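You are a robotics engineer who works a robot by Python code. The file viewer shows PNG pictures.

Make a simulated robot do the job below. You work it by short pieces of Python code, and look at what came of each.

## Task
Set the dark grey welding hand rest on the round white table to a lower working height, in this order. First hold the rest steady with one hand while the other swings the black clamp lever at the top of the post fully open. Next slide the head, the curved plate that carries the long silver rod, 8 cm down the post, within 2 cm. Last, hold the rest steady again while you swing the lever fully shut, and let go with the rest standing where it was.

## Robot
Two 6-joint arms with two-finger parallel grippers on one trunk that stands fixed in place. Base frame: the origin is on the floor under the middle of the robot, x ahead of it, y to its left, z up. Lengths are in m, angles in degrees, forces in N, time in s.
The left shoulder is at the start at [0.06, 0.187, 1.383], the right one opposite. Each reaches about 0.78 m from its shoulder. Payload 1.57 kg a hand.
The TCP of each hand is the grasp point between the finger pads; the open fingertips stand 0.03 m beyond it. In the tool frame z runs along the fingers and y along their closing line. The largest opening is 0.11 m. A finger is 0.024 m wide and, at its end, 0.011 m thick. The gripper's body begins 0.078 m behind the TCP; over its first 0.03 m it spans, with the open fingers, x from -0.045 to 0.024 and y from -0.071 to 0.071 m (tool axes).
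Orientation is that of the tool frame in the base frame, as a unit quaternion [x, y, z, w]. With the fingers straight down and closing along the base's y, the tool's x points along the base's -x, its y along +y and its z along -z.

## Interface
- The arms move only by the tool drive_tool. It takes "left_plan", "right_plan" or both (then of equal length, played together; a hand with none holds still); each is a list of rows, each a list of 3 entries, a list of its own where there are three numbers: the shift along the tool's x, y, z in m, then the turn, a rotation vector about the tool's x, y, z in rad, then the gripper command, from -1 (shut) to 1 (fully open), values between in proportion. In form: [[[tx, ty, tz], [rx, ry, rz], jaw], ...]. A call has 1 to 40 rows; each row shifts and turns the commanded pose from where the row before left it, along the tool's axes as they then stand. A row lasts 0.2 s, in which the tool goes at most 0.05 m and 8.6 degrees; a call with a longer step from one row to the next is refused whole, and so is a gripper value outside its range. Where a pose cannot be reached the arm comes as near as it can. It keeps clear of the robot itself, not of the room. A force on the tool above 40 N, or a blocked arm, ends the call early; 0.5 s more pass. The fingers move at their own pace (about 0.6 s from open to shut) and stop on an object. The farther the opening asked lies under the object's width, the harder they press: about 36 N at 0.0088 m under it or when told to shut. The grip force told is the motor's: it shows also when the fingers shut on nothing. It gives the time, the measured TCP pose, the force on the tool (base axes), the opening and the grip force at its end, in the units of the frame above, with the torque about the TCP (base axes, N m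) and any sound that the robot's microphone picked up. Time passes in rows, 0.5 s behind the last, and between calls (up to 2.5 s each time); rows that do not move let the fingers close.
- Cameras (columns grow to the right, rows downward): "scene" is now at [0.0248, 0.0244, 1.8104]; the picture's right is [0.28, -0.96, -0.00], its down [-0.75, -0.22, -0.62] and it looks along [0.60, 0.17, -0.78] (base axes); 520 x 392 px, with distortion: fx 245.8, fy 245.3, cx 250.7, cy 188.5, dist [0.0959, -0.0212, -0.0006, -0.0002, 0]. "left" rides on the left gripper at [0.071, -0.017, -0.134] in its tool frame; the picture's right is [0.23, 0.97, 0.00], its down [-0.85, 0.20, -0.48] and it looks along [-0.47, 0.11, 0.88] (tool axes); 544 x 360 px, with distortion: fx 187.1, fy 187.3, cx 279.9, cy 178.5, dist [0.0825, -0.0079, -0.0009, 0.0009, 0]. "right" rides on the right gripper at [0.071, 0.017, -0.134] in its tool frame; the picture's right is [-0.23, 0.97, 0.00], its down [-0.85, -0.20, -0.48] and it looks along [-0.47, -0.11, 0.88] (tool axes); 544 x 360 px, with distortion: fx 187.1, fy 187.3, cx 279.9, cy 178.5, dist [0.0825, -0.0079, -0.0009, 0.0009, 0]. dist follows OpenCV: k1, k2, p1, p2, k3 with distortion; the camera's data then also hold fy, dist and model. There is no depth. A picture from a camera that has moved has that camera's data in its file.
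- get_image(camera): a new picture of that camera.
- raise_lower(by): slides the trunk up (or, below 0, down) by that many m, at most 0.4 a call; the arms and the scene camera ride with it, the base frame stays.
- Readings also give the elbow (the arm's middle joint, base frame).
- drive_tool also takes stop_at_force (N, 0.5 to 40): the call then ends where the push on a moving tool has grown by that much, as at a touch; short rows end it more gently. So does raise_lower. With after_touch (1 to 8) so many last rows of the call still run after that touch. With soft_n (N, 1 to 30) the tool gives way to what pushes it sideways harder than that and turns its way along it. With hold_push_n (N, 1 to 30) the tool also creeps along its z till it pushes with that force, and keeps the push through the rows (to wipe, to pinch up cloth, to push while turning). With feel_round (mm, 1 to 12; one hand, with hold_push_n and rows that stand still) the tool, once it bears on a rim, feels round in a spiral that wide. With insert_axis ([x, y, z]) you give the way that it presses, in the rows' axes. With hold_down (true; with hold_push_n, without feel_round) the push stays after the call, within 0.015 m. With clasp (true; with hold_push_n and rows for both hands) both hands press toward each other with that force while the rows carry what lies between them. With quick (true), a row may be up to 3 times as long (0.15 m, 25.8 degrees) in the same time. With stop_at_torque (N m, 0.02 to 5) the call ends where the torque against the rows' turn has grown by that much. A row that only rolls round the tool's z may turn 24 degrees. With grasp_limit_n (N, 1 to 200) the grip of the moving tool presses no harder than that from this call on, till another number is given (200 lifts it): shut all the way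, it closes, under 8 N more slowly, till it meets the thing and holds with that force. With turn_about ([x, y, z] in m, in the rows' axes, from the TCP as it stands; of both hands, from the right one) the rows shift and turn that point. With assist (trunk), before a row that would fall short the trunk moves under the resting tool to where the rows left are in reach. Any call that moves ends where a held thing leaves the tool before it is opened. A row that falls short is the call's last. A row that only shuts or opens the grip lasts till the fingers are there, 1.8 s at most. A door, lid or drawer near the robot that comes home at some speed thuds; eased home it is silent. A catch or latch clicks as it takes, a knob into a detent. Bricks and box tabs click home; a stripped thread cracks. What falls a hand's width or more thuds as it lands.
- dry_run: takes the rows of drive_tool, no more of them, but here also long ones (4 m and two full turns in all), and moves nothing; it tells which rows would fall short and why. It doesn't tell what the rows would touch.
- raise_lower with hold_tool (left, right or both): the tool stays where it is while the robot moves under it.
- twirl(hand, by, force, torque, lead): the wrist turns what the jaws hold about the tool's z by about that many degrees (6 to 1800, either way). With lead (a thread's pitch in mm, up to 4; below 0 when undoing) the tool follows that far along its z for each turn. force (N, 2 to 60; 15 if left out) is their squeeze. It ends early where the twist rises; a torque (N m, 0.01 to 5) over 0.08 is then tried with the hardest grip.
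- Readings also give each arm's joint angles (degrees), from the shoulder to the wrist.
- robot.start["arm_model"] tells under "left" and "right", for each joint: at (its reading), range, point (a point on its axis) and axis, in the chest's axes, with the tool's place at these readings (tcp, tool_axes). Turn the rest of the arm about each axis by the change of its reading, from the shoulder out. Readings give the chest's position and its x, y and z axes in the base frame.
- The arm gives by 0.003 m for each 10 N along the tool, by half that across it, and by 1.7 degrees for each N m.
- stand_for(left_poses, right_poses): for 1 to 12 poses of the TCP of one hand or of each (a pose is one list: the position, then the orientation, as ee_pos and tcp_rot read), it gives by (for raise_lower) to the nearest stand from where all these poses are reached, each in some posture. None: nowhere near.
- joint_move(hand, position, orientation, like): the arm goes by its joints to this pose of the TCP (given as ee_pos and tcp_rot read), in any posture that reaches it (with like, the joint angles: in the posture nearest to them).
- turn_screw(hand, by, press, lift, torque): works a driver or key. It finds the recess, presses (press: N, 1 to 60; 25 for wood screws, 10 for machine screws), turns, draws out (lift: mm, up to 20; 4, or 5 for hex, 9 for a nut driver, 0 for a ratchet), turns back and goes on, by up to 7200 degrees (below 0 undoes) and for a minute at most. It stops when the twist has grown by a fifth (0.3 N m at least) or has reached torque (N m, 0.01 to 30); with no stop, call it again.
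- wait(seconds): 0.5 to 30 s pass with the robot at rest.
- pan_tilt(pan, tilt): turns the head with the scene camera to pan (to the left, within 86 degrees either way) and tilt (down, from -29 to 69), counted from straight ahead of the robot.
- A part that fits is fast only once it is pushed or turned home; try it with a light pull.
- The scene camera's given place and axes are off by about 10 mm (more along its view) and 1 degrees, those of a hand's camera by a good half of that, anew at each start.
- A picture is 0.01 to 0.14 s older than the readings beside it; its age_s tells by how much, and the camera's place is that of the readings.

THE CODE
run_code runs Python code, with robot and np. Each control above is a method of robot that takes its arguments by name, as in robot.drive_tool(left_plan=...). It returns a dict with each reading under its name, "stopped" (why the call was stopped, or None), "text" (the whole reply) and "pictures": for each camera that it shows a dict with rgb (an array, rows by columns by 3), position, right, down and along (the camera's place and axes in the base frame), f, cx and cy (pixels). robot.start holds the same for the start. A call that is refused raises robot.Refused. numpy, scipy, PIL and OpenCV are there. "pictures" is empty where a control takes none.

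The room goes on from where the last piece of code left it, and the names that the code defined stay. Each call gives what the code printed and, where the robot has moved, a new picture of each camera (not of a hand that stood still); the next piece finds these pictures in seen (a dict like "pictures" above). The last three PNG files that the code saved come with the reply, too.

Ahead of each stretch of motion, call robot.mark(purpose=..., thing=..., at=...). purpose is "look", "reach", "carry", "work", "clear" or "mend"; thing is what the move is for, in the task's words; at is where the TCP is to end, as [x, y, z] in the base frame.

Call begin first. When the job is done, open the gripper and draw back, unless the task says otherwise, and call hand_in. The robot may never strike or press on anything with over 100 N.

Request:
begin()

```text
The code runs in /workdir/runs/start0.
clock: 0.0
left_ee_pos: [0.3684, 0.3006, 1.0939]
left_tcp_rot: [0.0, 1.0, -0.001, -0.001]
left_ft_force: [0.3, 0.2, 0.0]
left_moment: [0.03, -0.01, 0.01]
left_opening: 0.1098
left_grip_force: 0.0
left_joint angles: [20.1, 43.3, 0.0, 119.3, 0.1, 17.3, -20.2]
left_elbow: [0.2662, 0.2618, 1.5671]
right_ee_pos: [0.3888, -0.1866, 0.9478]
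right_tcp_rot: [0.0, 1.0, 0.001, -0.001]
right_ft_force: [0.3, -0.2, -0.6]
right_moment: [-0.02, 0.01, -0.01]
right_opening: 0.1101
right_grip_force: 0.0
right_joint angles: [0.0, 71.6, 0.0, 105.6, 0.0, 2.7, 0.0]
right_elbow: [0.3424, -0.1859, 1.4421]
trunk travel left (down, up): [-0.911, 0.079]
chest position: [0.0017, 0.0007, 1.3831]
chest axes: [[1.0, 0.0, -0.0016], [0.0, 1.0, -0.0004], [0.0016, 0.0004, 1.0]]
head pan, tilt: [16.1, 51.3]
at 0 s; pictures: scene, right, left
```

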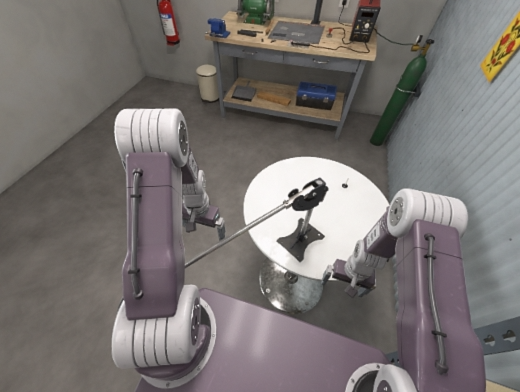

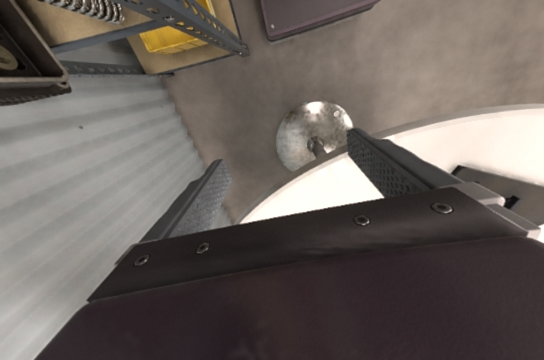

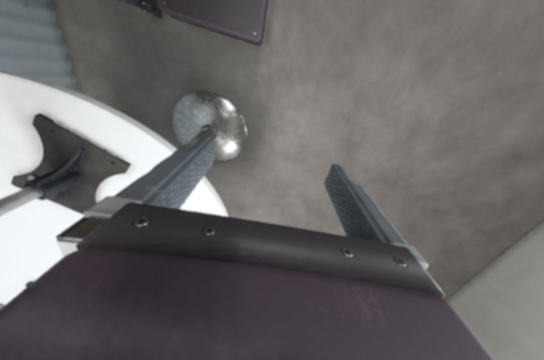

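```python
from PIL import Image
import cv2, json
S=robot.start
print(S.keys())
for k,v in S['pictures'].items():
    print(k,{a:b for a,b in v.items() if a!='rgb'})
print(S['arm_model'])
def crop(p,box,s,name):
    im=Image.fromarray(p['rgb']).crop(box)
    im=im.resize((int(im.width*s),int(im.height*s)),Image.BICUBIC); im.save(name)
crop(S['pictures']['scene'],(230,140,400,300),6,'a.png')
crop(S['pictures']['left'],(0,80,180,320),4,'b.png')
```

```text
dict_keys(['stopped', 'text', 'clock', 'left_ee_pos', 'left_tcp_rot', 'left_ft_force', 'left_moment', 'left_opening', 'left_grip_force', 'left_joint angles', 'left_elbow', 'right_ee_pos', 'right_tcp_rot', 'right_ft_force', 'right_moment', 'right_opening', 'right_grip_force', 'right_joint angles', 'right_elbow', 'trunk travel left (down, up)', 'chest position', 'chest axes', 'head pan, tilt', 'pictures', 'arm_model'])
scene {'position': array([0.0248, 0.0244, 1.8104]), 'right': array([ 2.777e-01, -9.607e-01, -1.000e-04]), 'down': array([-0.7509, -0.217 , -0.6237]), 'along': array([ 0.5992,  0.1733, -0.7816]), 'f': 245.8, 'cx': 250.7, 'cy': 188.5, 'fy': 245.3, 'dist': array([ 0.0959, -0.0212, -0.0006, -0.0002,  0.    ]), 'model': 'radial', 'age_s': 0.095}
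right {'position': array([ 0.3174, -0.1708,  1.082 ]), 'right': array([2.275e-01, 9.738e-01, 1.000e-04]), 'down': array([ 0.8553, -0.1998,  0.4781]), 'along': array([ 0.4656, -0.1087, -0.8782]), 'f': 187.1, 'cx': 279.9, 'cy': 178.5, 'fy': 187.3, 'dist': array([ 0.0825, -0.0079, -0.0009,  0.0009,  0.    ]), 'model': 'radial', 'age_s': 0.087}
left {'position': array([0.2964, 0.2848, 1.2272]), 'right': array([-0.2283,  0.9736, -0.002 ]), 'down': array([0.8552, 0.2016, 0.4776]), 'along': array([ 0.4654,  0.1073, -0.8786]), 'f': 187.1, 'cx': 279.9, 'cy': 178.5, 'fy': 187.3, 'dist': array([ 0.0825, -0.0079, -0.0009,  0.0009,  0.    ]), 'model': 'radial', 'age_s': 0.094}
{'left': {'at': [20.13, 43.32, 0.0, 119.35, 0.14, 17.33, -20.24], 'range': [[-129.0, 129.0], [-18.0, 155.0], [0.0, 0.0], [2.0, 147.0], [-164.0, 164.0], [-55.0, 115.0], [-172.0, 172.0]], 'point': [[0.0579, 0.1869, -0.0995], [0.0578, 0.1868, 0.0005], [0.1129, 0.207, 0.063], [0.2643, 0.2626, 0.1858], [0.3168, 0.2818, 0.1191], [0.3649, 0.2994, -0.0439], [0.365, 0.2994, -0.1139]], 'axis': [[-0.0016, -0.0004, 1.0], [-0.3442, 0.9389, -0.0002], [0.0, 0.0, 0.0], [-0.3442, 0.9389, -0.0002], [-0.2813, -0.1029, 0.9541], [-0.3464, 0.9381, -0.0009], [-0.0019, 0.0003, 1.0]], 'slides': [False, False, False, False, False, False, False], 'tcp': [0.3654, 0.2993, -0.2869], 'tool_axes': [[-1.0, -0.0004, -0.0019], [-0.0004, 1.0, -0.0003], [0.0019, -0.0003, -1.0]]}, 'right': {'at': [0.0, 71.64, 0.0, 105.61, 0.0, 2.72, 0.0], 'range': [[-129.0, 129.0], [-18.0, 155.0], [0.0, 0.0], [2.0, 147.0], [-164.0, 164.0], [-55.0, 115.0], [-172.0, 172.0]], 'point': [[0.0579, -0.1879, -0.0996], [0.0578, -0.1879, 0.0004], [0.1391, -0.1879, 0.0275], [0.3393, -0.1879, 0.0591], [0.3767, -0.1879, -0.0195], [0.3851, -0.1878, -0.1902], [0.3853, -0.1878, -0.2602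]], 'axis': [[0.0016, 0.0004, -1.0], [0.0, 1.0, 0.0004], [0.0, 0.0, 0.0], [0.0, 1.0, 0.0004], [0.0496, 0.0004, -0.9988], [0.0, 1.0, 0.0004], [0.0021, 0.0004, -1.0]], 'slides': [False, False, False, False, False, False, False], 'tcp': [0.3857, -0.1878, -0.4332], 'tool_axes': [[-1.0, -0.0001, -0.0021], [-0.0001, 1.0, 0.0004], [0.0021, 0.0004, -1.0]]}}
at 0 s; pictures: a.png, b.png
```

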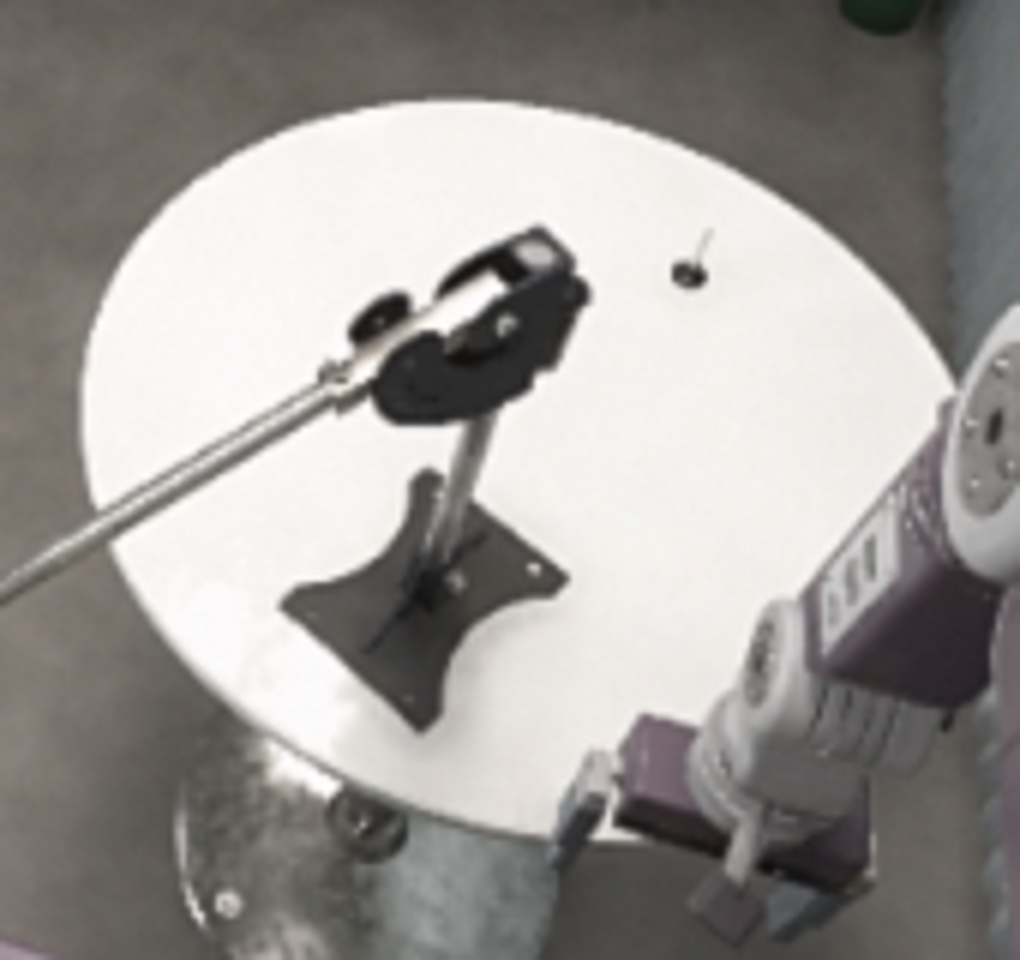

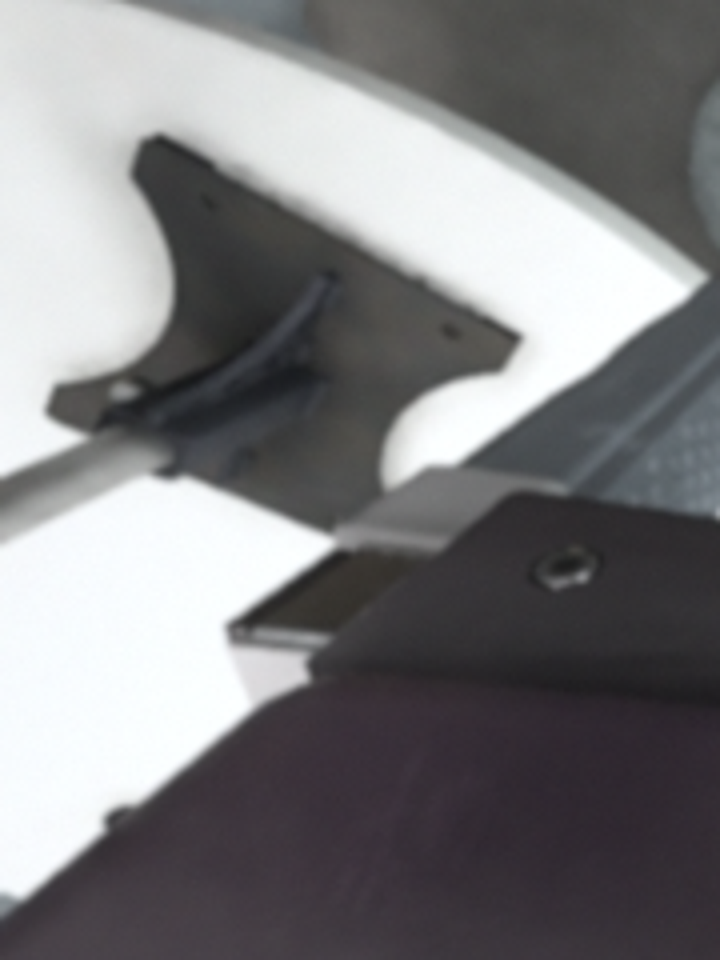

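```python
from scipy.spatial.transform import Rotation as R
np.set_printoptions(precision=4,suppress=True)
def Kof(p): return np.array([[p['f'],0,p['cx']],[0,p.get('fy',p['f']),p['cy']],[0,0,1.]])
def Rof(p): return np.array([p['right'],p['down'],p['along']],float)
def ray(p,uv):
    n=cv2.undistortPointsIter(np.array([[uv]],float),Kof(p),np.array(p['dist'],float),None,None,(3,100,1e-9))[0,0]
    d=Rof(p).T@np.array([n[0],n[1],1.]); return np.array(p['position'],float),d/np.linalg.norm(d)
def proj(p,X):
    X=np.atleast_2d(np.array(X,float)); c=(X-p['position'])@Rof(p).T
    return cv2.projectPoints(c,np.zeros(3),np.zeros(3),Kof(p),np.array(p['dist'],float))[0][:,0]
def tri(obs):
    A=np.zeros((3,3));b=np.zeros(3)
    for p,uv in obs:
        o,d=ray(p,uv);M=np.eye(3)-np.outer(d,d);A+=M;b+=M@o
    X=np.linalg.solve(A,b)
    return X,[np.round(proj(p,X)[0]-uv,1).tolist() for p,uv in obs]
def onz(p,uv,z):
    o,d=ray(p,uv);return o+d*(z-o[2])/d[2]
sc0=S['pictures']['scene'];l0=S['pictures']['left'];r0=S['pictures']['right']
fs=lambda x,y:(230+(x+.5)/6-.5,140+(y+.5)/6-.5)
fl=lambda x,y:((x+.5)/4-.5,80+(y+.5)/4-.5)
print(tri([(sc0,fs(424,733)),(l0,fl(158,133))]))
print(tri([(sc0,fs(279,604)),(l0,fl(524,336))]))
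print(tri([(sc0,fs(570,577)),(l0,fl(46,411))]))
print(tri([(sc0,fs(368,650)),(l0,fl(330,274))]))
ims=[robot.get_image(camera='scene') for i in range(8)]
print(ims[0].keys())
```

```text
(array([ 0.4343, -0.0526,  0.9084]), [[0.3, -1.3], [0.4, -3.3]])
(array([0.4965, 0.0538, 0.9027]), [[0.1, -1.0], [0.1, -2.1]])
(array([ 0.5692, -0.1277,  0.9133]), [[-0.1, -1.8], [-0.1, -4.0]])
(array([ 0.4786, -0.0089,  0.9101]), [[0.2, -1.3], [0.2, -3.0]])
dict_keys(['stopped', 'text', 'taken', 'pictures'])
at 0 s; pictures: none, as the robot has not moved
```

```python
def avg(cam,n=8):
    ps=[robot.get_image(camera=cam)['pictures'][cam] for i in range(n)]
    p=dict(ps[-1]);p['rgb']=np.clip(np.mean([q['rgb'].astype(float) for q in ps],0)+.5,0,255).astype(np.uint8);return p
def crop(p,box,s,name,g=1.0,grid=0,pts=None):
    a=(255*(p['rgb']/255.)**g).astype(np.uint8)
    a=a[box[1]:box[3],box[0]:box[2]]
    a=cv2.resize(a,None,fx=s,fy=s,interpolation=cv2.INTER_CUBIC)
    if grid:
        for u in range((box[0]//grid+1)*grid,box[2],grid):
            x=int((u-box[0]+.5)*s);cv2.line(a,(x,0),(x,10),(255,0,0),1);cv2.putText(a,str(u),(x-12,24),0,.4,(255,0,0),1)
        for v in range((box[1]//grid+1)*grid,box[3],grid):
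            y=int((v-box[1]+.5)*s);cv2.line(a,(0,y),(10,y),(255,0,0),1);cv2.putText(a,str(v),(12,y+4),0,.4,(255,0,0),1)
    if pts is not None:
        for u,v in proj(p,pts):
            cv2.circle(a,(int((u-box[0]+.5)*s),int((v-box[1]+.5)*s)),2,(0,255,0),-1)
    Image.fromarray(a).save(name)
sc0=avg('scene',16)
crop(sc0,(275,168,340,225),15,'a.png',0.5,10)
l0=avg('left');r0=avg('right')
crop(r0,(400,90,544,260),6,'b.png',0.7,10)
pb=onz(sc0,fs(425,597),0.91);print(pb)
for z in [1.1,1.15,1.2,1.25,1.3]: print(z,onz(sc0,fs(538,252),z),onz(sc0,fs(335,385),z),onz(sc0,(186,265),z))
print(onz(sc0,fs(688,275),.905))
```

```text
[ 0.5211 -0.039   0.91  ]
1.1 [ 0.6728 -0.0562  1.1   ] [0.5373 0.0456 1.1   ] [0.2411 0.2841 1.1   ]
1.15 [ 0.6272 -0.0505  1.15  ] [0.5012 0.0441 1.15  ] [0.2258 0.2658 1.15  ]
1.2 [ 0.5816 -0.0448  1.2   ] [0.4651 0.0426 1.2   ] [0.2106 0.2475 1.2   ]
1.25 [ 0.536  -0.0391  1.25  ] [0.4291 0.0411 1.25  ] [0.1954 0.2292 1.25  ]
1.3 [ 0.4904 -0.0335  1.3   ] [0.393  0.0396 1.3   ] [0.1802 0.211  1.3   ]
[ 0.8587 -0.192   0.905 ]
at 0 s; pictures: a.png, b.png
```

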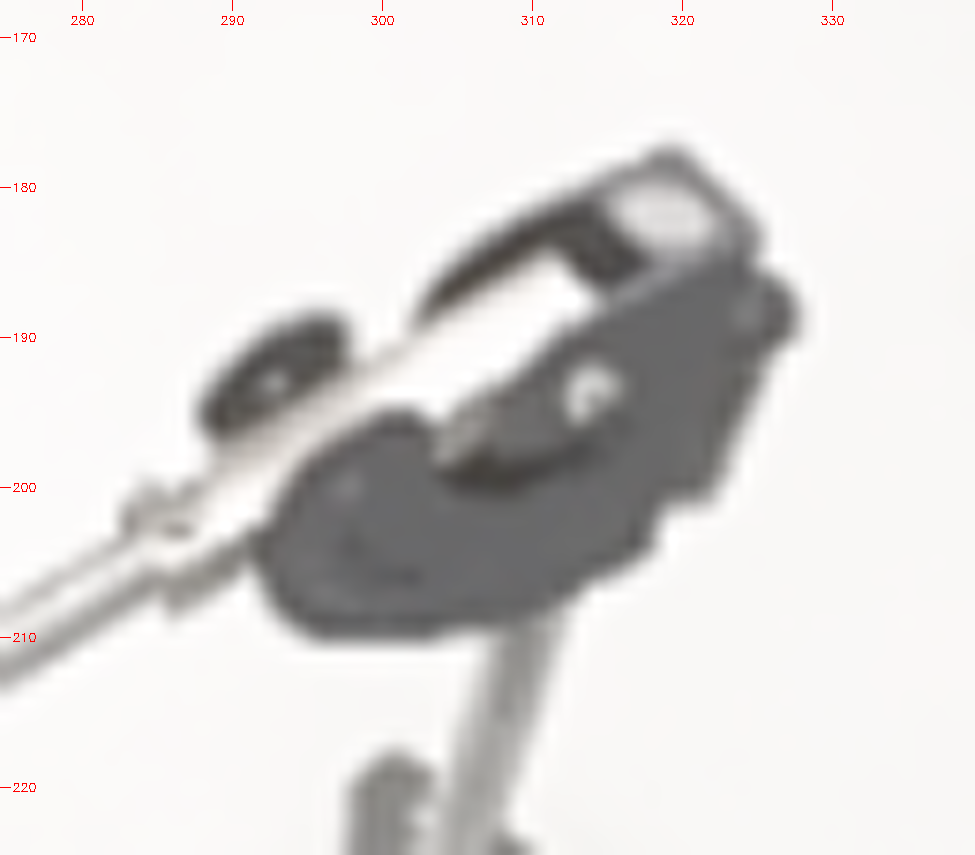

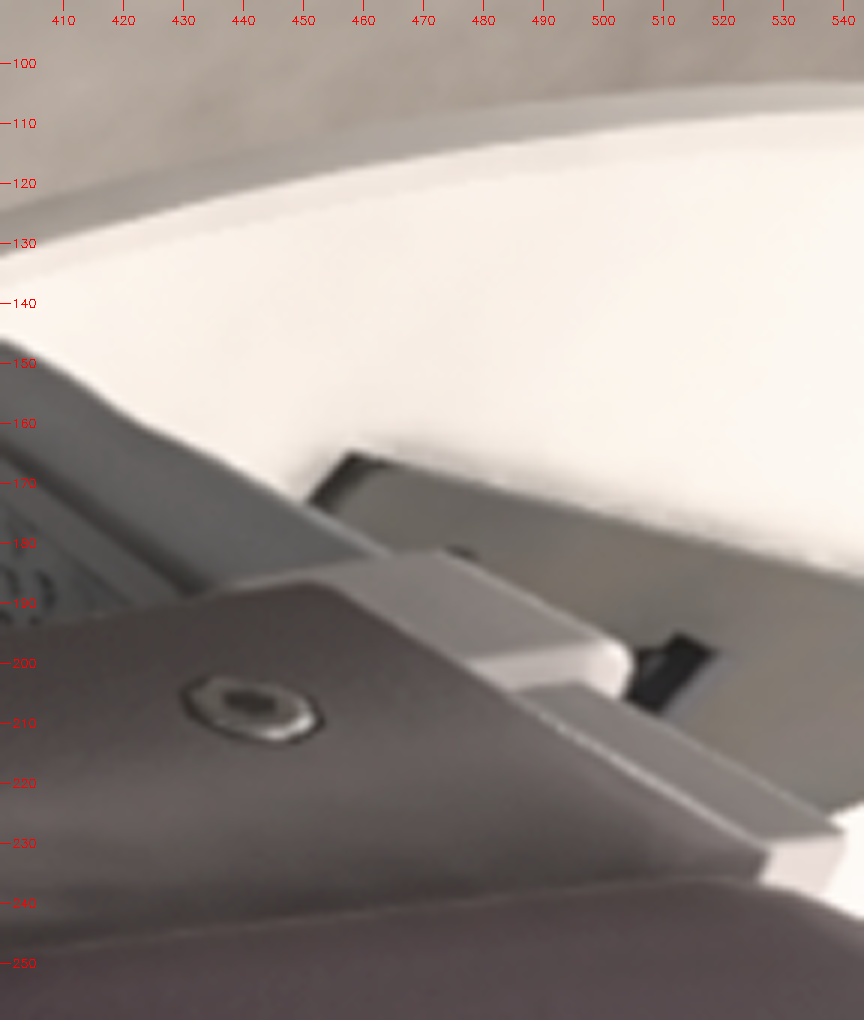

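```python
from scipy.optimize import least_squares
AM=S['arm_model']
CH=np.array(S['chest position']);CA=np.array(S['chest axes']).T
def fk(h,q,ch=None):
    m=AM[h];ch=CH if ch is None else ch
    Rm=np.eye(3);t=np.zeros(3);pts=[]
    for i in range(7):
        p=np.array(m['point'][i]);a=np.array(m['axis'][i])
        pts.append(Rm@p+t)
        if i==2: continue
        Ri=R.from_rotvec(a/np.linalg.norm(a)*np.radians(q[i]-m['at'][i])).as_matrix()
        t=t+Rm@(p-Ri@p);Rm=Rm@Ri
    tcp=Rm@np.array(m['tcp'])+t;T=Rm@np.array(m['tool_axes']).T
    return CA@tcp+ch,CA@T,np.array(pts)@CA.T+ch
IDX=[0,1,3,4,5,6]
def ik(h,P,T,q0,ch=None):
    rg=np.array(AM[h]['range'])[IDX]
    def f(x):
        q=np.zeros(7);q[IDX]=x;p,t,_=fk(h,q,ch)
        return np.r_[(p-P)*5,R.from_matrix(t@T.T).as_rotvec()]
    x0=np.clip(np.array(q0,float)[IDX],rg[:,0]+.1,rg[:,1]-.1)
    s=least_squares(f,x0,bounds=(rg[:,0],rg[:,1]),x_scale=50,max_nfev=60)
    q=np.zeros(7);q[IDX]=s.x;return q,np.linalg.norm(s.fun)
def ikall(h,P,T,ch=None):
    out=[]
    for r in (-130,-50,50,130):
        for w in (-30,60):
            for t in (-100,100):
                q,e=ik(h,P,T,[0,60,0,90,r,w,t],ch)
                if e<2e-3 and not any(np.abs(q-o).max()<3 for o in out): out.append(q)
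    return [np.round(o).astype(int).tolist() for o in out]
def frame(z,x):
    z=np.array(z,float);z/=np.linalg.norm(z);x=np.array(x,float);x-=z*(x@z);x/=np.linalg.norm(x)
    return np.array([x,np.cross(z,x),z]).T
def dirv(az,el): 
    az,el=np.radians([az,el]);return np.array([np.cos(az)*np.cos(el),np.sin(az)*np.cos(el),np.sin(el)])
print(fk('left',S['left_joint angles'])[0],fk('right',S['right_joint angles'])[0])
Z=np.array([0,0,1.])
for el in (0,-20):
  z=dirv(52,el);side=np.cross(Z,z)
  for nm,x in (('up',Z),('down',-Z),('left',side),('right',-side)):
    print('R',el,nm,ikall('right',np.array([.48,-.15,1.2]),frame(z,x)),ikall('right',np.array([.55,-.06,1.2]),frame(z,x)))
for az in (-45,-70,-90):
  for el in (0,-30):
    z=dirv(az,el)
    for nm,x in (('up',Z),('down',-Z)):
        print('L',az,el,nm,ikall('left',np.array([.53,-.04,1.03]),frame(z,x)))
crop(sc0,(100,140,345,330),4,'a.png',0.8,20)
```

```text
[0.3673 0.3    1.0957] [ 0.3872 -0.1873  0.9496]
R 0 up [[30, 70, 0, 111, 98, 90, 0]] [[11, 71, 0, 101, 117, 87, 7]]
R 0 down [] []
R 0 left [[30, 70, 0, 111, 98, 90, -90]] [[11, 71, 0, 102, 117, 87, -83]]
R 0 right [[30, 70, 0, 111, 98, 90, 90]] [[11, 71, 0, 101, 117, 87, 97]]
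R -20 up [[27, 53, 0, 119, 98, 69, 8]] [[9, 56, 0, 109, 113, 63, 15]]
R -20 down [[27, 53, 0, 119, 98, 69, -172]] [[9, 56, 0, 109, 113, 63, -165]]
R -20 left [[27, 53, 0, 119, 98, 69, -82]] [[9, 56, 0, 109, 113, 63, -75]]
R -20 right [[27, 53, 0, 119, 98, 69, 98]] [[9, 56, 0, 109, 113, 63, 105]]
L -45 0 up [[-11, 104, 0, 75, 146, 90, 0]]
L -45 0 down []
L -45 -30 up [[-14, 80, 0, 98, 148, 58, 2]]
L -45 -30 down []
L -70 0 up [[0, 112, 0, 43, 108, 82, 24]]
L -70 0 down [[0, 112, 0, 43, 108, 82, -156]]
L -70 -30 up [[-4, 84, 0, 77, -77, -54, -159], [-4, 84, 0, 77, 103, 54, 21]]
L -70 -30 down [[-4, 84, 0, 77, -77, -54, 21], [-4, 84, 0, 77, 103, 54, -159]]
L -90 0 up []
L -90 0 down []
L -90 -30 up [[-2, 96, 0, 42, 71, 67, 46]]
L -90 -30 down [[-2, 96, 0, 42, 71, 67, -134]]
at 0 s; pictures: a.png
```

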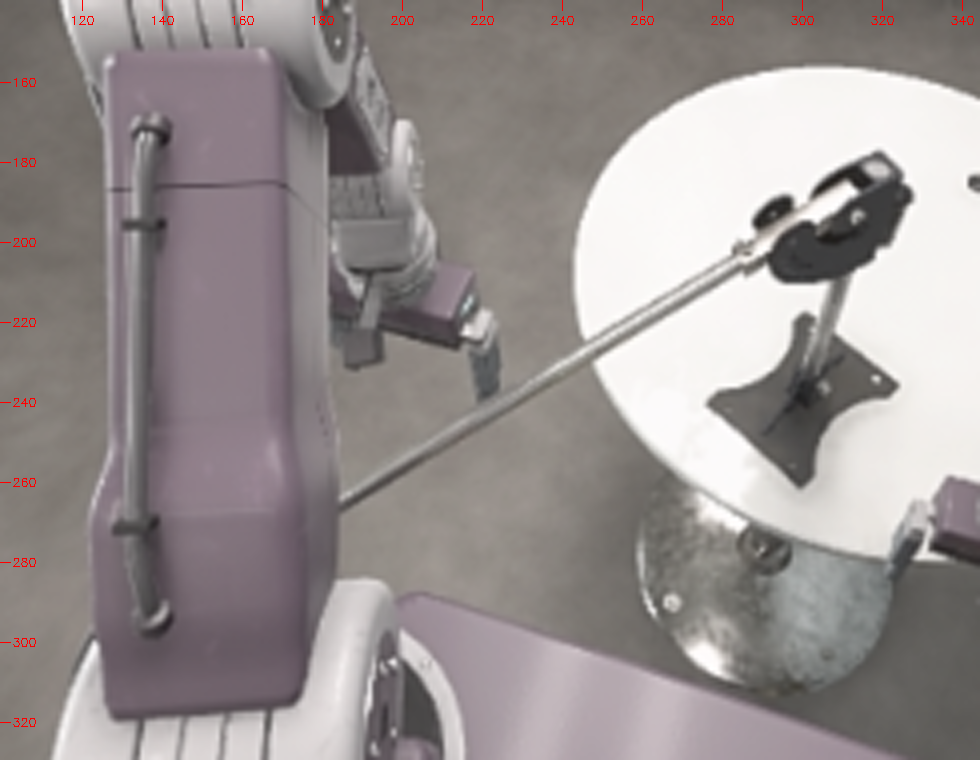

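```python
Tr=frame(dirv(55,0),Z);Pr=np.array([.48,-.16,1.18])
q1=np.array(ikall('right',Pr,Tr)[0],float);q0=np.array(S['right_joint angles'])
print(q1)
for s in np.linspace(0,1,7):
    p,T,pts=fk('right',q0+(q1-q0)*s);print(p,T[:,2],pts[5])
def show(r):
    for k in ('stopped','clock'): print(k,r[k])
    for h in ('left','right'):
        print(h,*[f"{k}={r.get(h+'_'+k)}" for k in ('ee_pos','tcp_rot','ft_force','moment','opening','grip_force','joint angles','elbow')])
    print(r.get('chest position'),[l for l in r['text'].split('\n') if 'sound' in l.lower() or 'heard' in l.lower()])
robot.mark(purpose='reach',thing='black clamp lever',at=Pr.tolist())
last=robot.joint_move(hand='right',position=Pr.tolist(),orientation=R.from_matrix(Tr).as_quat().tolist(),like=q1.tolist())
show(last)
r1=avg('right');sc1=avg('scene')
crop(r1,(150,20,370,200),5,'a.png',0.6,10)
```

```text
[ 31.  74.   0. 103.  94.  90.   3.]
[ 0.3872 -0.1873  0.9496] [ 0.0017  0.     -1.    ] [ 0.3867 -0.1872  1.1926]
[ 0.3301 -0.1922  0.9554] [-0.2298  0.1012 -0.968 ] [ 0.3859 -0.2167  1.1907]
[ 0.2971 -0.1629  0.9769] [-0.3513  0.3426 -0.8713] [ 0.3825 -0.246   1.1887]
[ 0.3035 -0.1215  1.0131] [-0.2998  0.6323 -0.7143] [ 0.3764 -0.275   1.1868]
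[ 0.3487 -0.0947  1.0617] [-0.0777  0.8589 -0.5062] [ 0.3677 -0.3034  1.1848]
[ 0.4168 -0.1042  1.1194] [ 0.2488  0.9327 -0.261 ] [ 0.3564 -0.3309  1.1829]
[ 0.482  -0.1582  1.1817] [0.5735 0.8192 0.0037] [ 0.3427 -0.3573  1.1809]
stopped stopped (right hand): the arm was blocked (upper arm on something outside); the commanded pose is now the measured one
clock 2.0
left ee_pos=[0.3689, 0.3008, 1.094] tcp_rot=[0.0, 1.0, -0.001, -0.001] ft_force=[0.7, -1.3, -1.2] moment=[-0.02, 0.01, -0.02] opening=0.1098 grip_force=0.2 joint angles=[20.1, 43.3, 0.0, 119.3, 0.1, 17.5, -20.3] elbow=[0.2662, 0.2618, 1.5671]
right ee_pos=[0.3802, -0.0943, 1.0885] tcp_rot=[0.612, 0.576, 0.396, -0.369] ft_force=[0.3, 0.9, -0.5] moment=[0.0, -0.02, -0.03] opening=0.1101 grip_force=0.0 joint angles=[22.8, 72.3, 0.0, 104.5, 69.7, 66.6, 2.9] elbow=[0.3224, -0.2981, 1.4384]
[0.0022, 0.0011, 1.3831] []
at 2 s; pictures: scene, right, a.png
```

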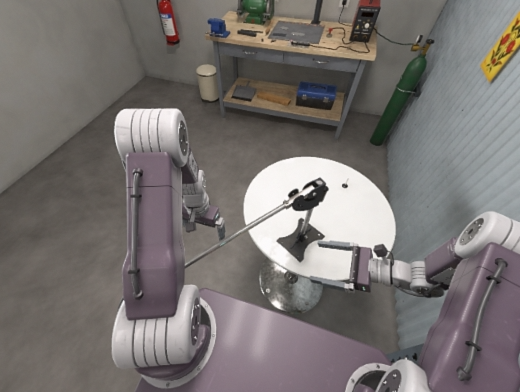

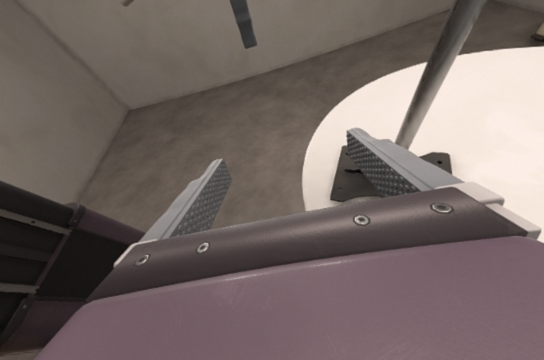

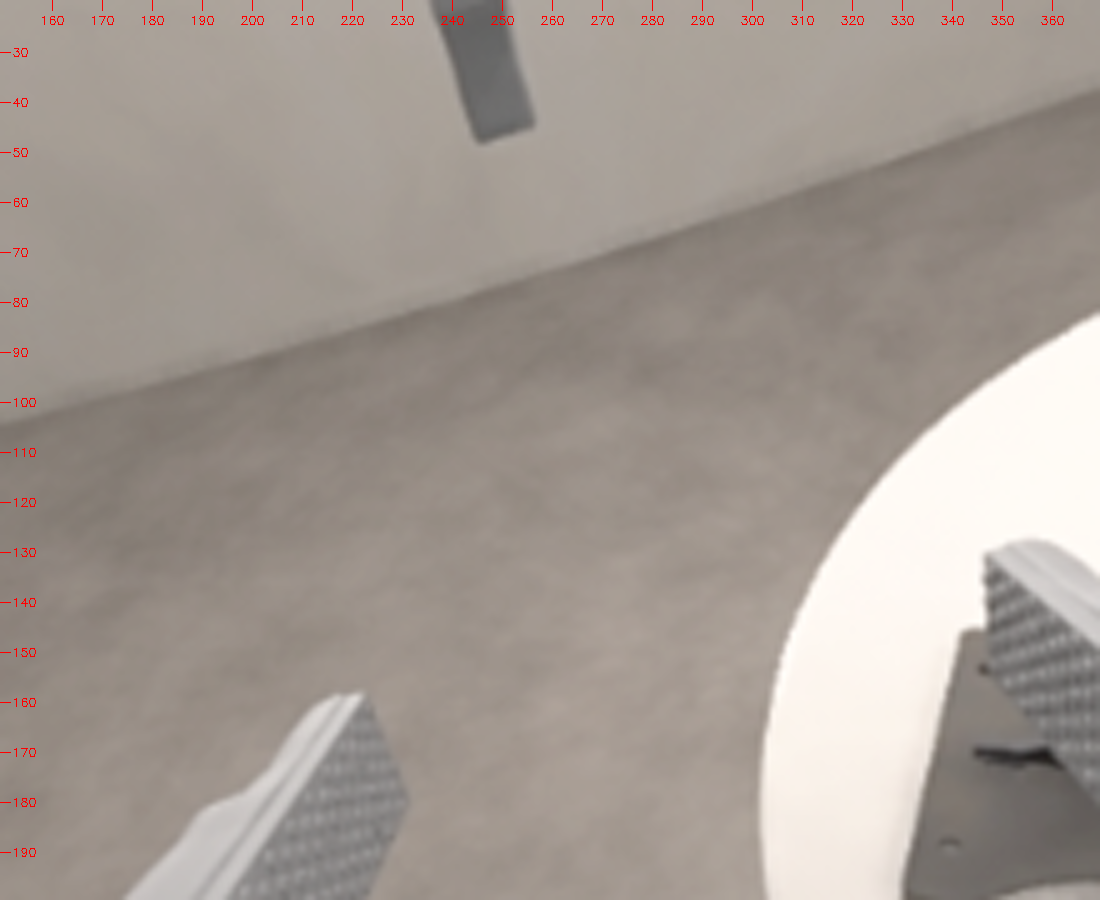

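```python
print(last['text'])
robot.mark(purpose='look',thing='what blocked the right upper arm',at=last['right_ee_pos'])
last=robot.pan_tilt(pan=-35,tilt=51)
show(last)
sc2=avg('scene')
crop(sc2,(0,0,520,392),2.4,'a.png',0.8,40)
crop(r0,(0,0,300,200),4,'b.png',0.7,20)
```

```text
clock: 2.0
left_ee_pos: [0.3689, 0.3008, 1.094]
left_tcp_rot: [0.0, 1.0, -0.001, -0.001]
left_ft_force: [0.7, -1.3, -1.2]
left_moment: [-0.02, 0.01, -0.02]
left_opening: 0.1098
left_grip_force: 0.2
left_joint angles: [20.1, 43.3, 0.0, 119.3, 0.1, 17.5, -20.3]
left_elbow: [0.2662, 0.2618, 1.5671]
right_ee_pos: [0.3802, -0.0943, 1.0885]
right_tcp_rot: [0.612, 0.576, 0.396, -0.369]
right_ft_force: [0.3, 0.9, -0.5]
right_moment: [0.0, -0.02, -0.03]
right_opening: 0.1101
right_grip_force: 0.0
right_joint angles: [22.8, 72.3, 0.0, 104.5, 69.7, 66.6, 2.9]
right_elbow: [0.3224, -0.2981, 1.4384]
the right upper arm leant on something, up to 24 N
trunk travel left (down, up): [-0.911, 0.079]
chest position: [0.0022, 0.0011, 1.3831]
chest axes: [[1.0, -0.0001, -0.0019], [0.0001, 1.0, -0.0008], [0.0019, 0.0008, 1.0]]
head pan, tilt: [16.1, 51.3]
stops so far: 1
stopped (right hand): the arm was blocked (upper arm on something outside); the commanded pose is now the measured one
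stopped None
clock 3.6
left ee_pos=[0.3689, 0.3016, 1.0936] tcp_rot=[0.0, 1.0, -0.001, -0.001] ft_force=[-0.2, -0.3, 0.3] moment=[-0.03, -0.01, 0.0] opening=0.1098 grip_force=0.1 joint angles=[20.2, 43.3, 0.0, 119.3, 0.2, 17.5, -20.3] elbow=[0.2662, 0.2618, 1.5671]
right ee_pos=[0.3798, -0.0945, 1.0886] tcp_rot=[0.612, 0.576, 0.396, -0.369] ft_force=[0.0, -0.4, 0.0] moment=[0.03, 0.02, 0.02] opening=0.1101 grip_force=0.0 joint angles=[22.9, 72.3, 0.0, 104.6, 69.6, 66.7, 2.9] elbow=[0.3224, -0.2981, 1.4384]
[0.002, 0.0, 1.3838] []
at 4 s; pictures: scene, a.png, b.png
```

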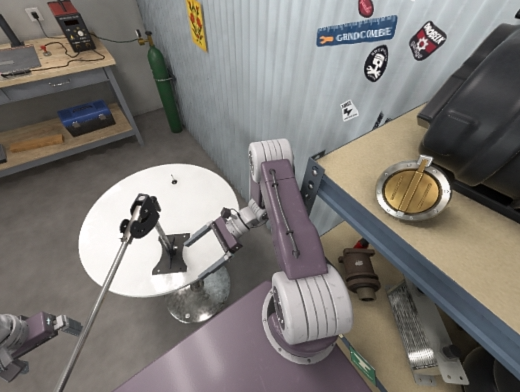

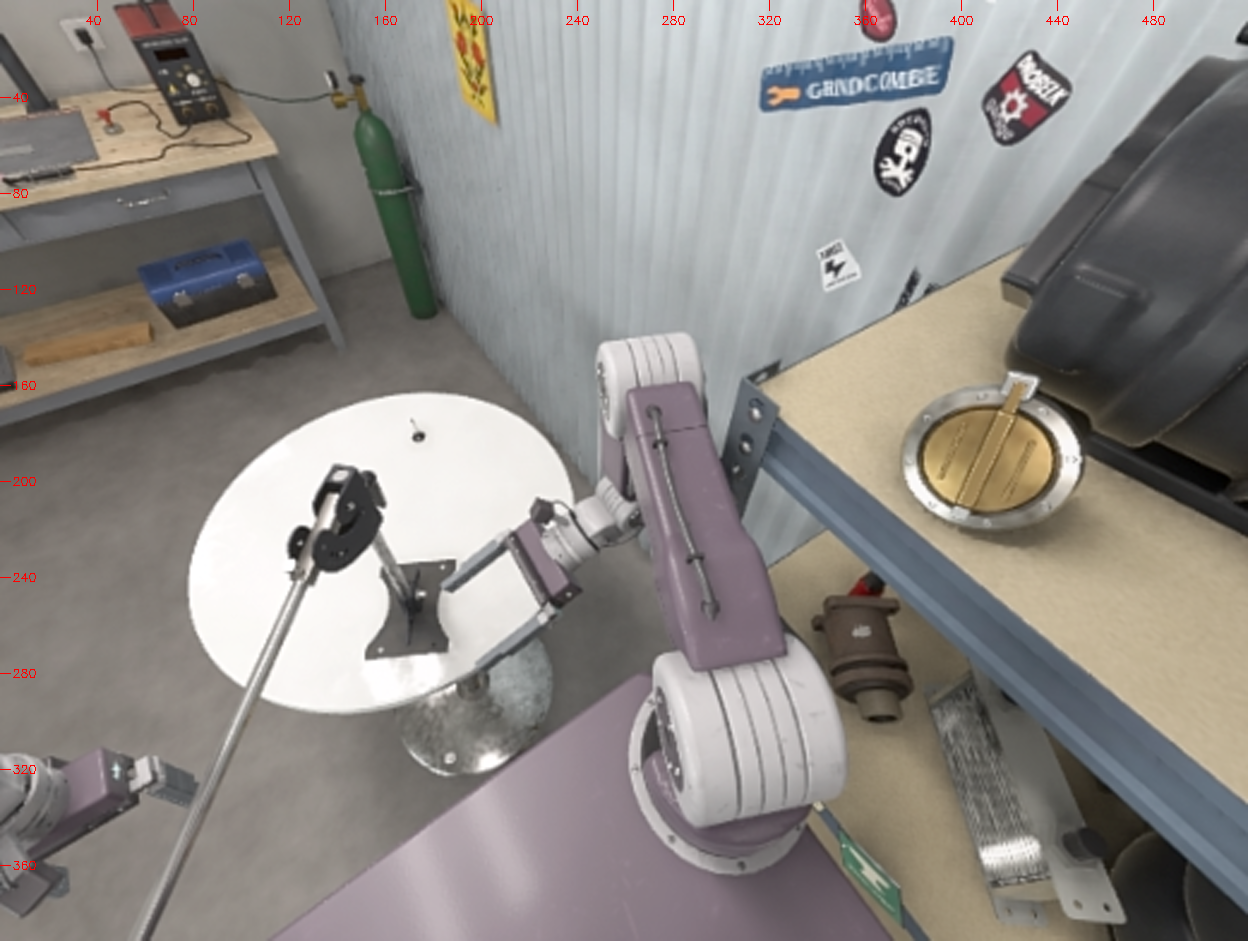

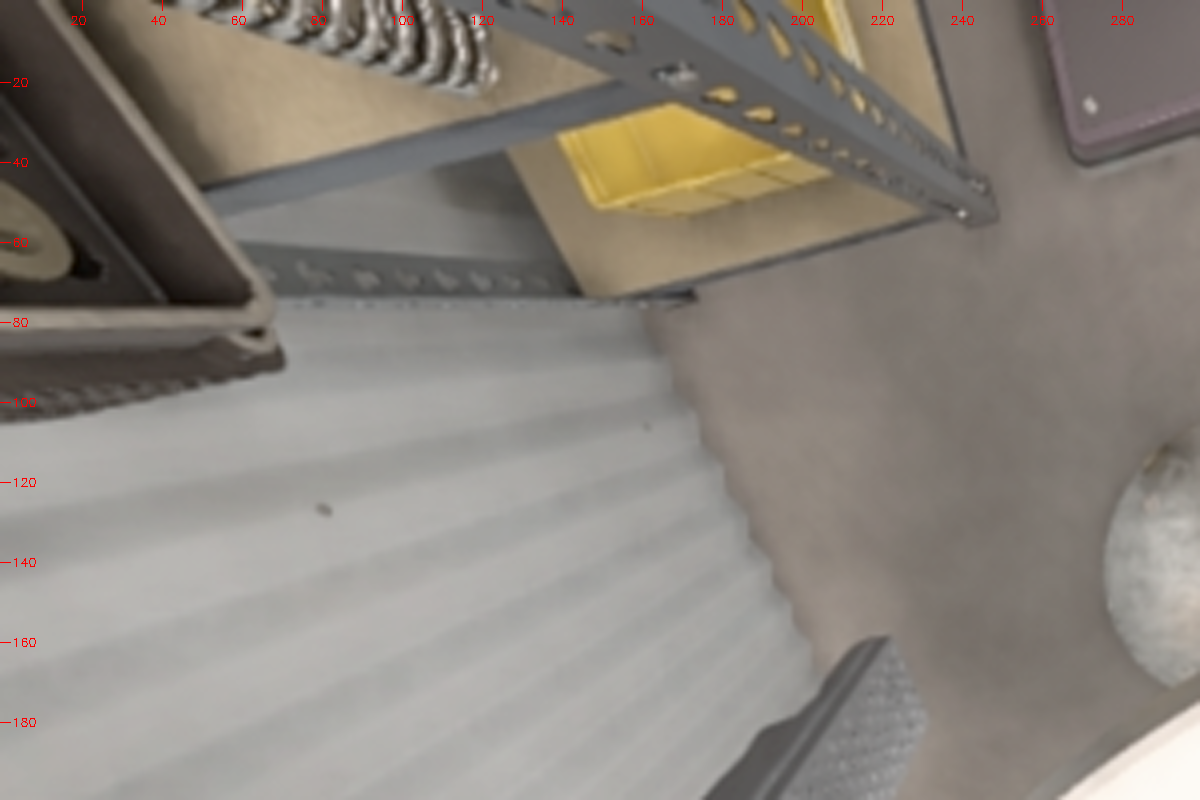

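```python
print(sc2['position'],onz(r0,(249,54),0),onz(r0,(244,56),0))
for z in (1.35,1.4,1.45,1.5): print(onz(sc2,(308,157),z))
crop(sc2,(112,185,180,255),14,'a.png',0.5,10)
crop(r1,(320,0,544,220),4.5,'b.png',0.7,10)
print({k:v for k,v in r1.items() if k!='rgb'})
```

```text
[ 0.0138 -0.0471  1.8108] [ 0.2083 -0.2952  0.    ] [ 0.2103 -0.3206  0.    ]
[ 0.3194 -0.4478  1.35  ]
[ 0.2863 -0.4043  1.4   ]
[ 0.2531 -0.3608  1.45  ]
[ 0.2199 -0.3173  1.5   ]
{'position': array([ 0.3909, -0.1878,  1.2083]), 'right': array([ 0.9664, -0.1567, -0.2038]), 'down': array([-0.2482, -0.7758, -0.5802]), 'along': array([-0.0672,  0.6113, -0.7885]), 'f': 187.1, 'cx': 279.9, 'cy': 178.5, 'fy': 187.3, 'dist': array([ 0.0825, -0.0079, -0.0009,  0.0009,  0.    ]), 'model': 'radial', 'age_s': 0.109}
at 4 s; pictures: a.png, b.png
```

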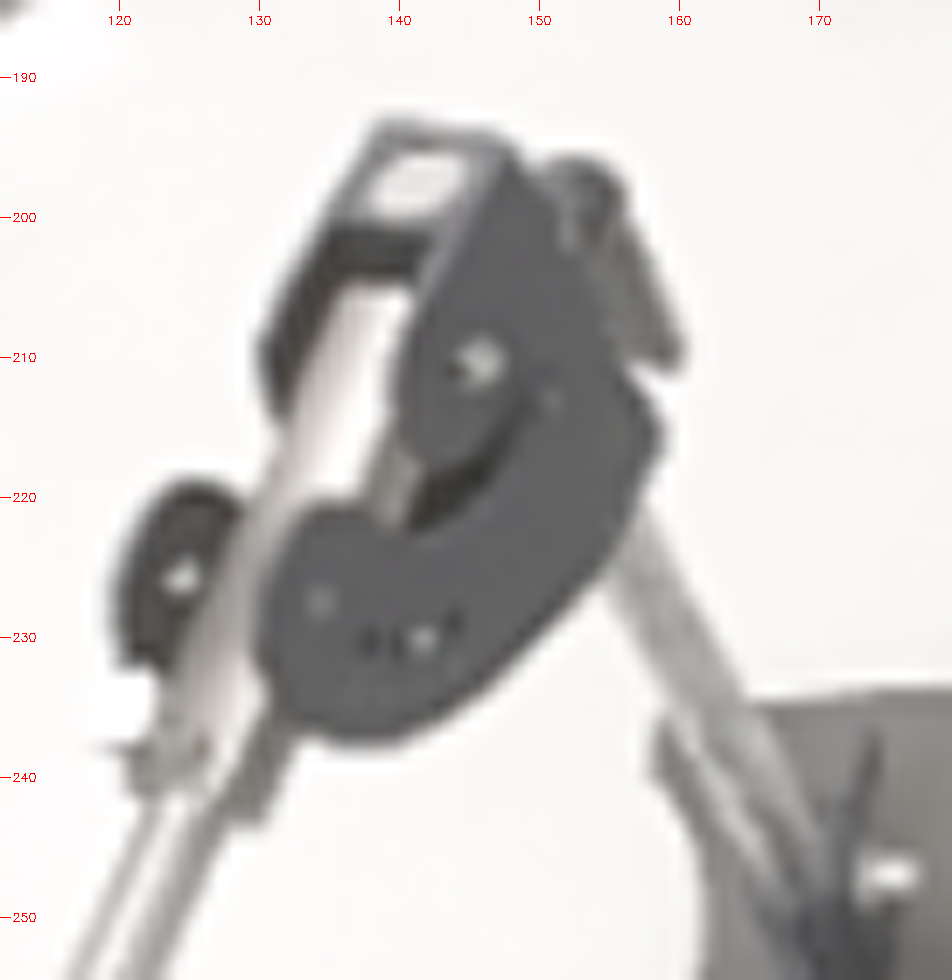

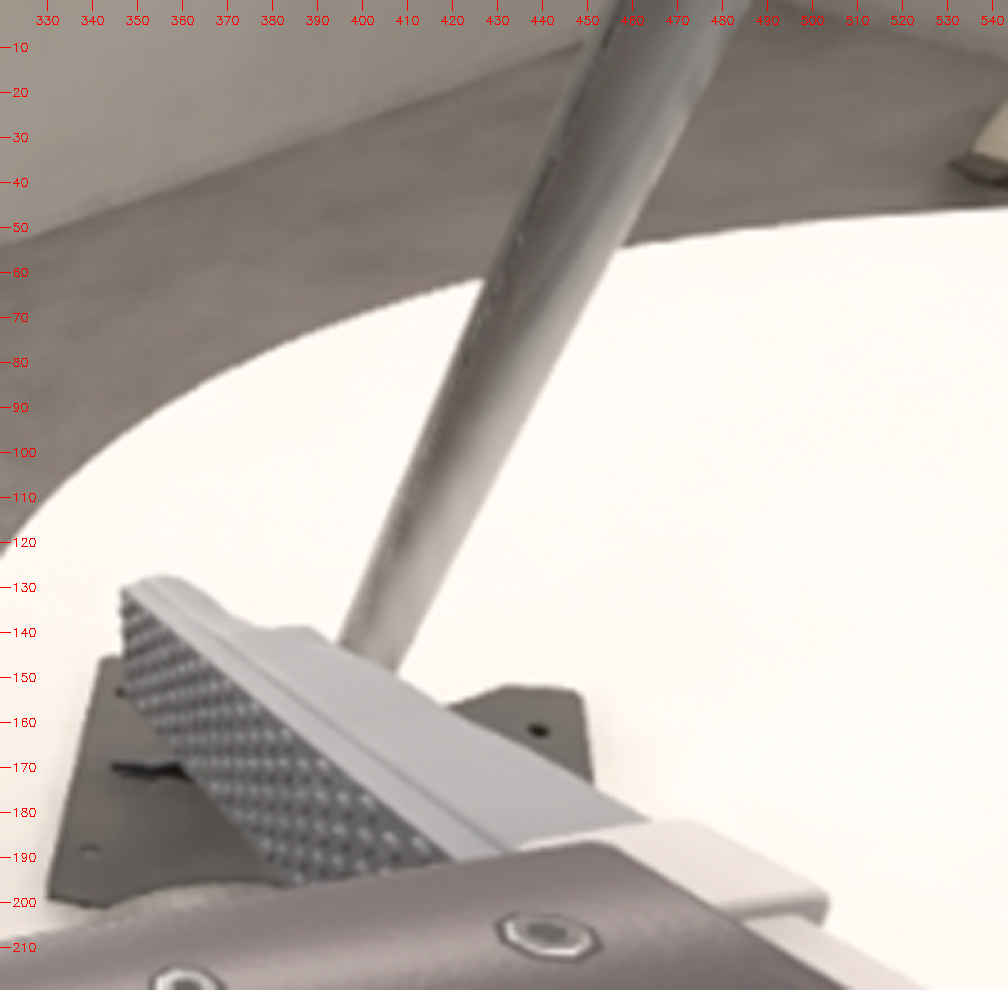

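```python
print(tri([(sc0,fs(424,733)),(l0,fl(158,133)),(r0,(458,165)),(r1,(330,199.5))]))
print(tri([(sc0,fs(279,604)),(l0,fl(524,336)),(r1,(341.5,145.5))]))
# post edges
def edge_fit(obs,x0=(.53,-.04,.01)):
    def f(x):
        out=[]
        for p,uv,s in obs:
            o,d=ray(p,uv);n=np.cross(Z,d);n/=np.linalg.norm(n)
            out.append((np.array([x[0],x[1],0])-o)@n+s*x[2])
        return out
    s=least_squares(f,x0);return s.x,s.fun
obs=[(r1,(451,0),1),(r1,(427,61),1),(r1,(395,141),1),(r1,(486.5,0),-1),(r1,(457.5,54),-1),(r1,(408,148),-1),
     (l0,fl(0,478),-1),(l0,fl(90,437),-1),(l0,fl(0,545),1),(l0,fl(150,472),1)]
print(edge_fit(obs))
for z in (1.24,1.25,1.26,1.27):
    print(z,onz(sc2,(141.3,197.7),z),onz(sc0,(318.5,181.8),z))
for z in (1.17,1.19,1.21,1.23,1.25):
    print(z,'cam',onz(sc2,(152.5,198),z),'tip',onz(sc2,(158,210.5),z),'rod',onz(sc2,(125,240),z),onz(sc2,(60,388),z))
```

```text
(array([ 0.4301, -0.0412,  0.9242]), [[-2.3, -2.8], [-3.6, -2.4], [-8.2, 7.8], [-6.0, 4.1]])
(array([0.4897, 0.062 , 0.9249]), [[-1.9, -2.6], [-4.4, 0.6], [-3.2, 5.4]])
(array([ 0.5345, -0.0281,  0.0088]), array([-0.0007,  0.0001,  0.0006,  0.0006,  0.0003, -0.0009, -0.0005,
        0.0005, -0.0002,  0.0002]))
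1.24 [ 0.5404 -0.0366  1.24  ] [ 0.5436 -0.0382  1.24  ]
1.25 [ 0.5311 -0.0368  1.25  ] [ 0.5345 -0.0371  1.25  ]
1.26 [ 0.5219 -0.037   1.26  ] [ 0.5254 -0.036   1.26  ]
1.27 [ 0.5127 -0.0372  1.27  ] [ 0.5163 -0.0349  1.27  ]
1.17 cam [ 0.5839 -0.0633  1.17  ] tip [ 0.5281 -0.0592  1.17  ] rod [0.4852 0.0513 1.17  ] [0.2401 0.2416 1.17  ]
1.19 cam [ 0.5661 -0.0628  1.19  ] tip [ 0.5121 -0.0589  1.19  ] rod [0.4705 0.0482 1.19  ] [0.2331 0.2326 1.19  ]
1.21 cam [ 0.5483 -0.0623  1.21  ] tip [ 0.496  -0.0585  1.21  ] rod [0.4558 0.0452 1.21  ] [0.226  0.2236 1.21  ]
1.23 cam [ 0.5305 -0.0618  1.23  ] tip [ 0.48   -0.0581  1.23  ] rod [0.4411 0.0421 1.23  ] [0.219  0.2146 1.23  ]
1.25 cam [ 0.5127 -0.0613  1.25  ] tip [ 0.4639 -0.0577  1.25  ] rod [0.4264 0.039  1.25  ] [0.2119 0.2056 1.25  ]
at 4 s; pictures: none, as the robot has not moved
```

```python
from scipy.spatial.transform import Slerp
def pose(h,r=None):
    r=r or last
    return np.array(r[h+'_ee_pos'],float),R.from_quat(r[h+'_tcp_rot']).as_matrix()
def rows(start,poses,jaws):
    P,T=start;out=[]
    if np.isscalar(jaws): jaws=[jaws]*len(poses)
    for (p,t),j in zip(poses,jaws):
        out.append([(T.T@(p-P)).tolist(),R.from_matrix(T.T@t).as_rotvec().tolist(),float(j)]);P,T=p,t
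    return out
jaw=lambda w:2*w/0.11-1
def ease(n):
    s=np.arange(1,n+1)/n;return 0.5*s+0.5*(3*s*s-2*s**3)
def line(a,b,n):
    sl=Slerp([0,1],R.from_matrix([a[1],b[1]]))
    return [(a[0]+(b[0]-a[0])*s,sl(min(s,1)).as_matrix()) for s in ease(n)]
def track(h,poses,q=None,ch=None,every=1):
    q=np.array(last[h+'_joint angles']) if q is None else q
    ch=np.array(last['chest position']) if ch is None else ch
    qs=[]
    for i,(p,t) in enumerate(poses):
        q,e=ik(h,p,t,q,ch);qs.append(q)
        if every and (i%every==0 or i==len(poses)-1):
            pts=fk(h,q,ch)[2];print(i,p,np.round(q).astype(int),round(e,3),'elb',pts[3].round(3),'wr',pts[5].round(3))
    return qs
def jline(h,b,n,qb=None,ch=None,first=None):
    ch=np.array(last['chest position']) if ch is None else ch
    a=pose(h);qa,_=ik(h,*a,last[h+'_joint angles'],ch)
    qb,e=ik(h,*b,qa if qb is None else qb,ch);assert e<3e-3,e
    out=[]
    for s in ease(n):
        sv=np.ones(7)*s
        if first is not None: sv[first]=1-(1-s)**2
        out.append(fk(h,qa+(qb-qa)*sv,ch)[:2])
    return [(p,R.from_matrix(t).as_matrix()) for p,t in out]
B=(np.array([.5,-.126,1.14]),frame(dirv(35,0),Z))
ps=jline('right',B,10,first=[0,1,3]);_=track('right',ps)
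plan=rows(pose('right'),ps,jaw(.04))
print(robot.dry_run(right_plan=plan)['text'])
```

```text
0 [ 0.3808 -0.0837  1.0925] [ 22  74   0 105  73  69   2] 0.0 elb [ 0.323 -0.294  1.432] wr [ 0.358 -0.309  1.182]
1 [ 0.3848 -0.0721  1.0977] [ 21  75   0 107  78  72   1] 0.0 elb [ 0.325 -0.291  1.425] wr [ 0.349 -0.3    1.173]
2 [ 0.3929 -0.0628  1.1036] [ 20  77   0 108  84  75  -1] 0.0 elb [ 0.327 -0.288  1.417] wr [ 0.338 -0.292  1.164]
3 [ 0.4055 -0.0584  1.1093] [ 20  78   0 110  91  79  -3] 0.0 elb [ 0.329 -0.284  1.41 ] wr [ 0.328 -0.284  1.156]
4 [ 0.4219 -0.0601  1.1144] [ 19  80   0 111  98  83  -5] 0.0 elb [ 0.331 -0.281  1.403] wr [ 0.318 -0.277  1.15 ]
5 [ 0.4404 -0.068   1.1192] [ 19  81   0 112 105  87  -6] 0.0 elb [ 0.332 -0.279  1.398] wr [ 0.311 -0.272  1.145]
6 [ 0.4592 -0.081   1.1241] [ 18  81   0 113 112  91  -8] 0.0 elb [ 0.333 -0.277  1.394] wr [ 0.306 -0.268  1.143]
7 [ 0.4763 -0.0969  1.1294] [ 18  82   0 113 118  94 -10] 0.0 elb [ 0.333 -0.276  1.392] wr [ 0.303 -0.267  1.141]
8 [ 0.4902 -0.1129  1.135 ] [ 18  82   0 113 123  97 -11] 0.0 elb [ 0.333 -0.276  1.391] wr [ 0.301 -0.266  1.14 ]
9 [ 0.5   -0.126  1.14 ] [ 18  82   0 113 126  99 -12] 0.0 elb [ 0.333 -0.276  1.391] wr [ 0.301 -0.265  1.14 ]
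every row is in reach
at 4 s; pictures: scene
```

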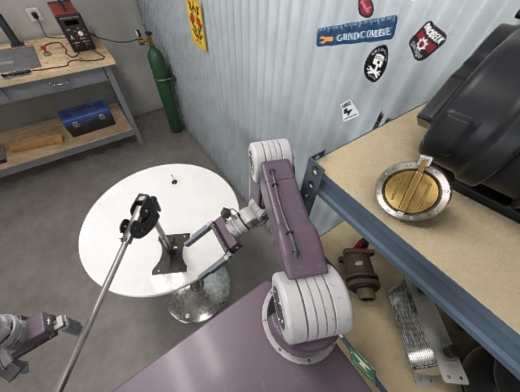

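```python
robot.mark(purpose='reach',thing='black clamp lever',at=B[0].tolist())
last=robot.drive_tool(right_plan=plan);show(last)
print([l for l in last['text'].split('\n') if 'lean' in l])
r2=avg('right');sc3=avg('scene')
crop(r2,(60,0,320,200),4.5,'a.png',0.6,10)
```

```text
stopped None
clock 6.1
left ee_pos=[0.3689, 0.3001, 1.0942] tcp_rot=[0.0, 1.0, -0.001, -0.001] ft_force=[0.7, 0.0, 0.9] moment=[-0.03, -0.02, 0.0] opening=0.1098 grip_force=0.0 joint angles=[20.1, 43.3, 0.0, 119.2, 0.1, 17.5, -20.3] elbow=[0.2662, 0.2618, 1.5671]
right ee_pos=[0.5002, -0.1256, 1.1387] tcp_rot=[0.672, 0.214, 0.676, -0.213] ft_force=[-0.3, -0.1, 0.7] moment=[0.01, -0.01, -0.01] opening=0.0401 grip_force=0.2 joint angles=[18.3, 82.1, 0.0, 113.4, 125.4, 99.5, -12.8] elbow=[0.3321, -0.2786, 1.3891]
[0.0022, -0.0, 1.3833] []
['the right upper arm leant on something, up to 4 N']
at 6 s; pictures: scene, right, a.png
```

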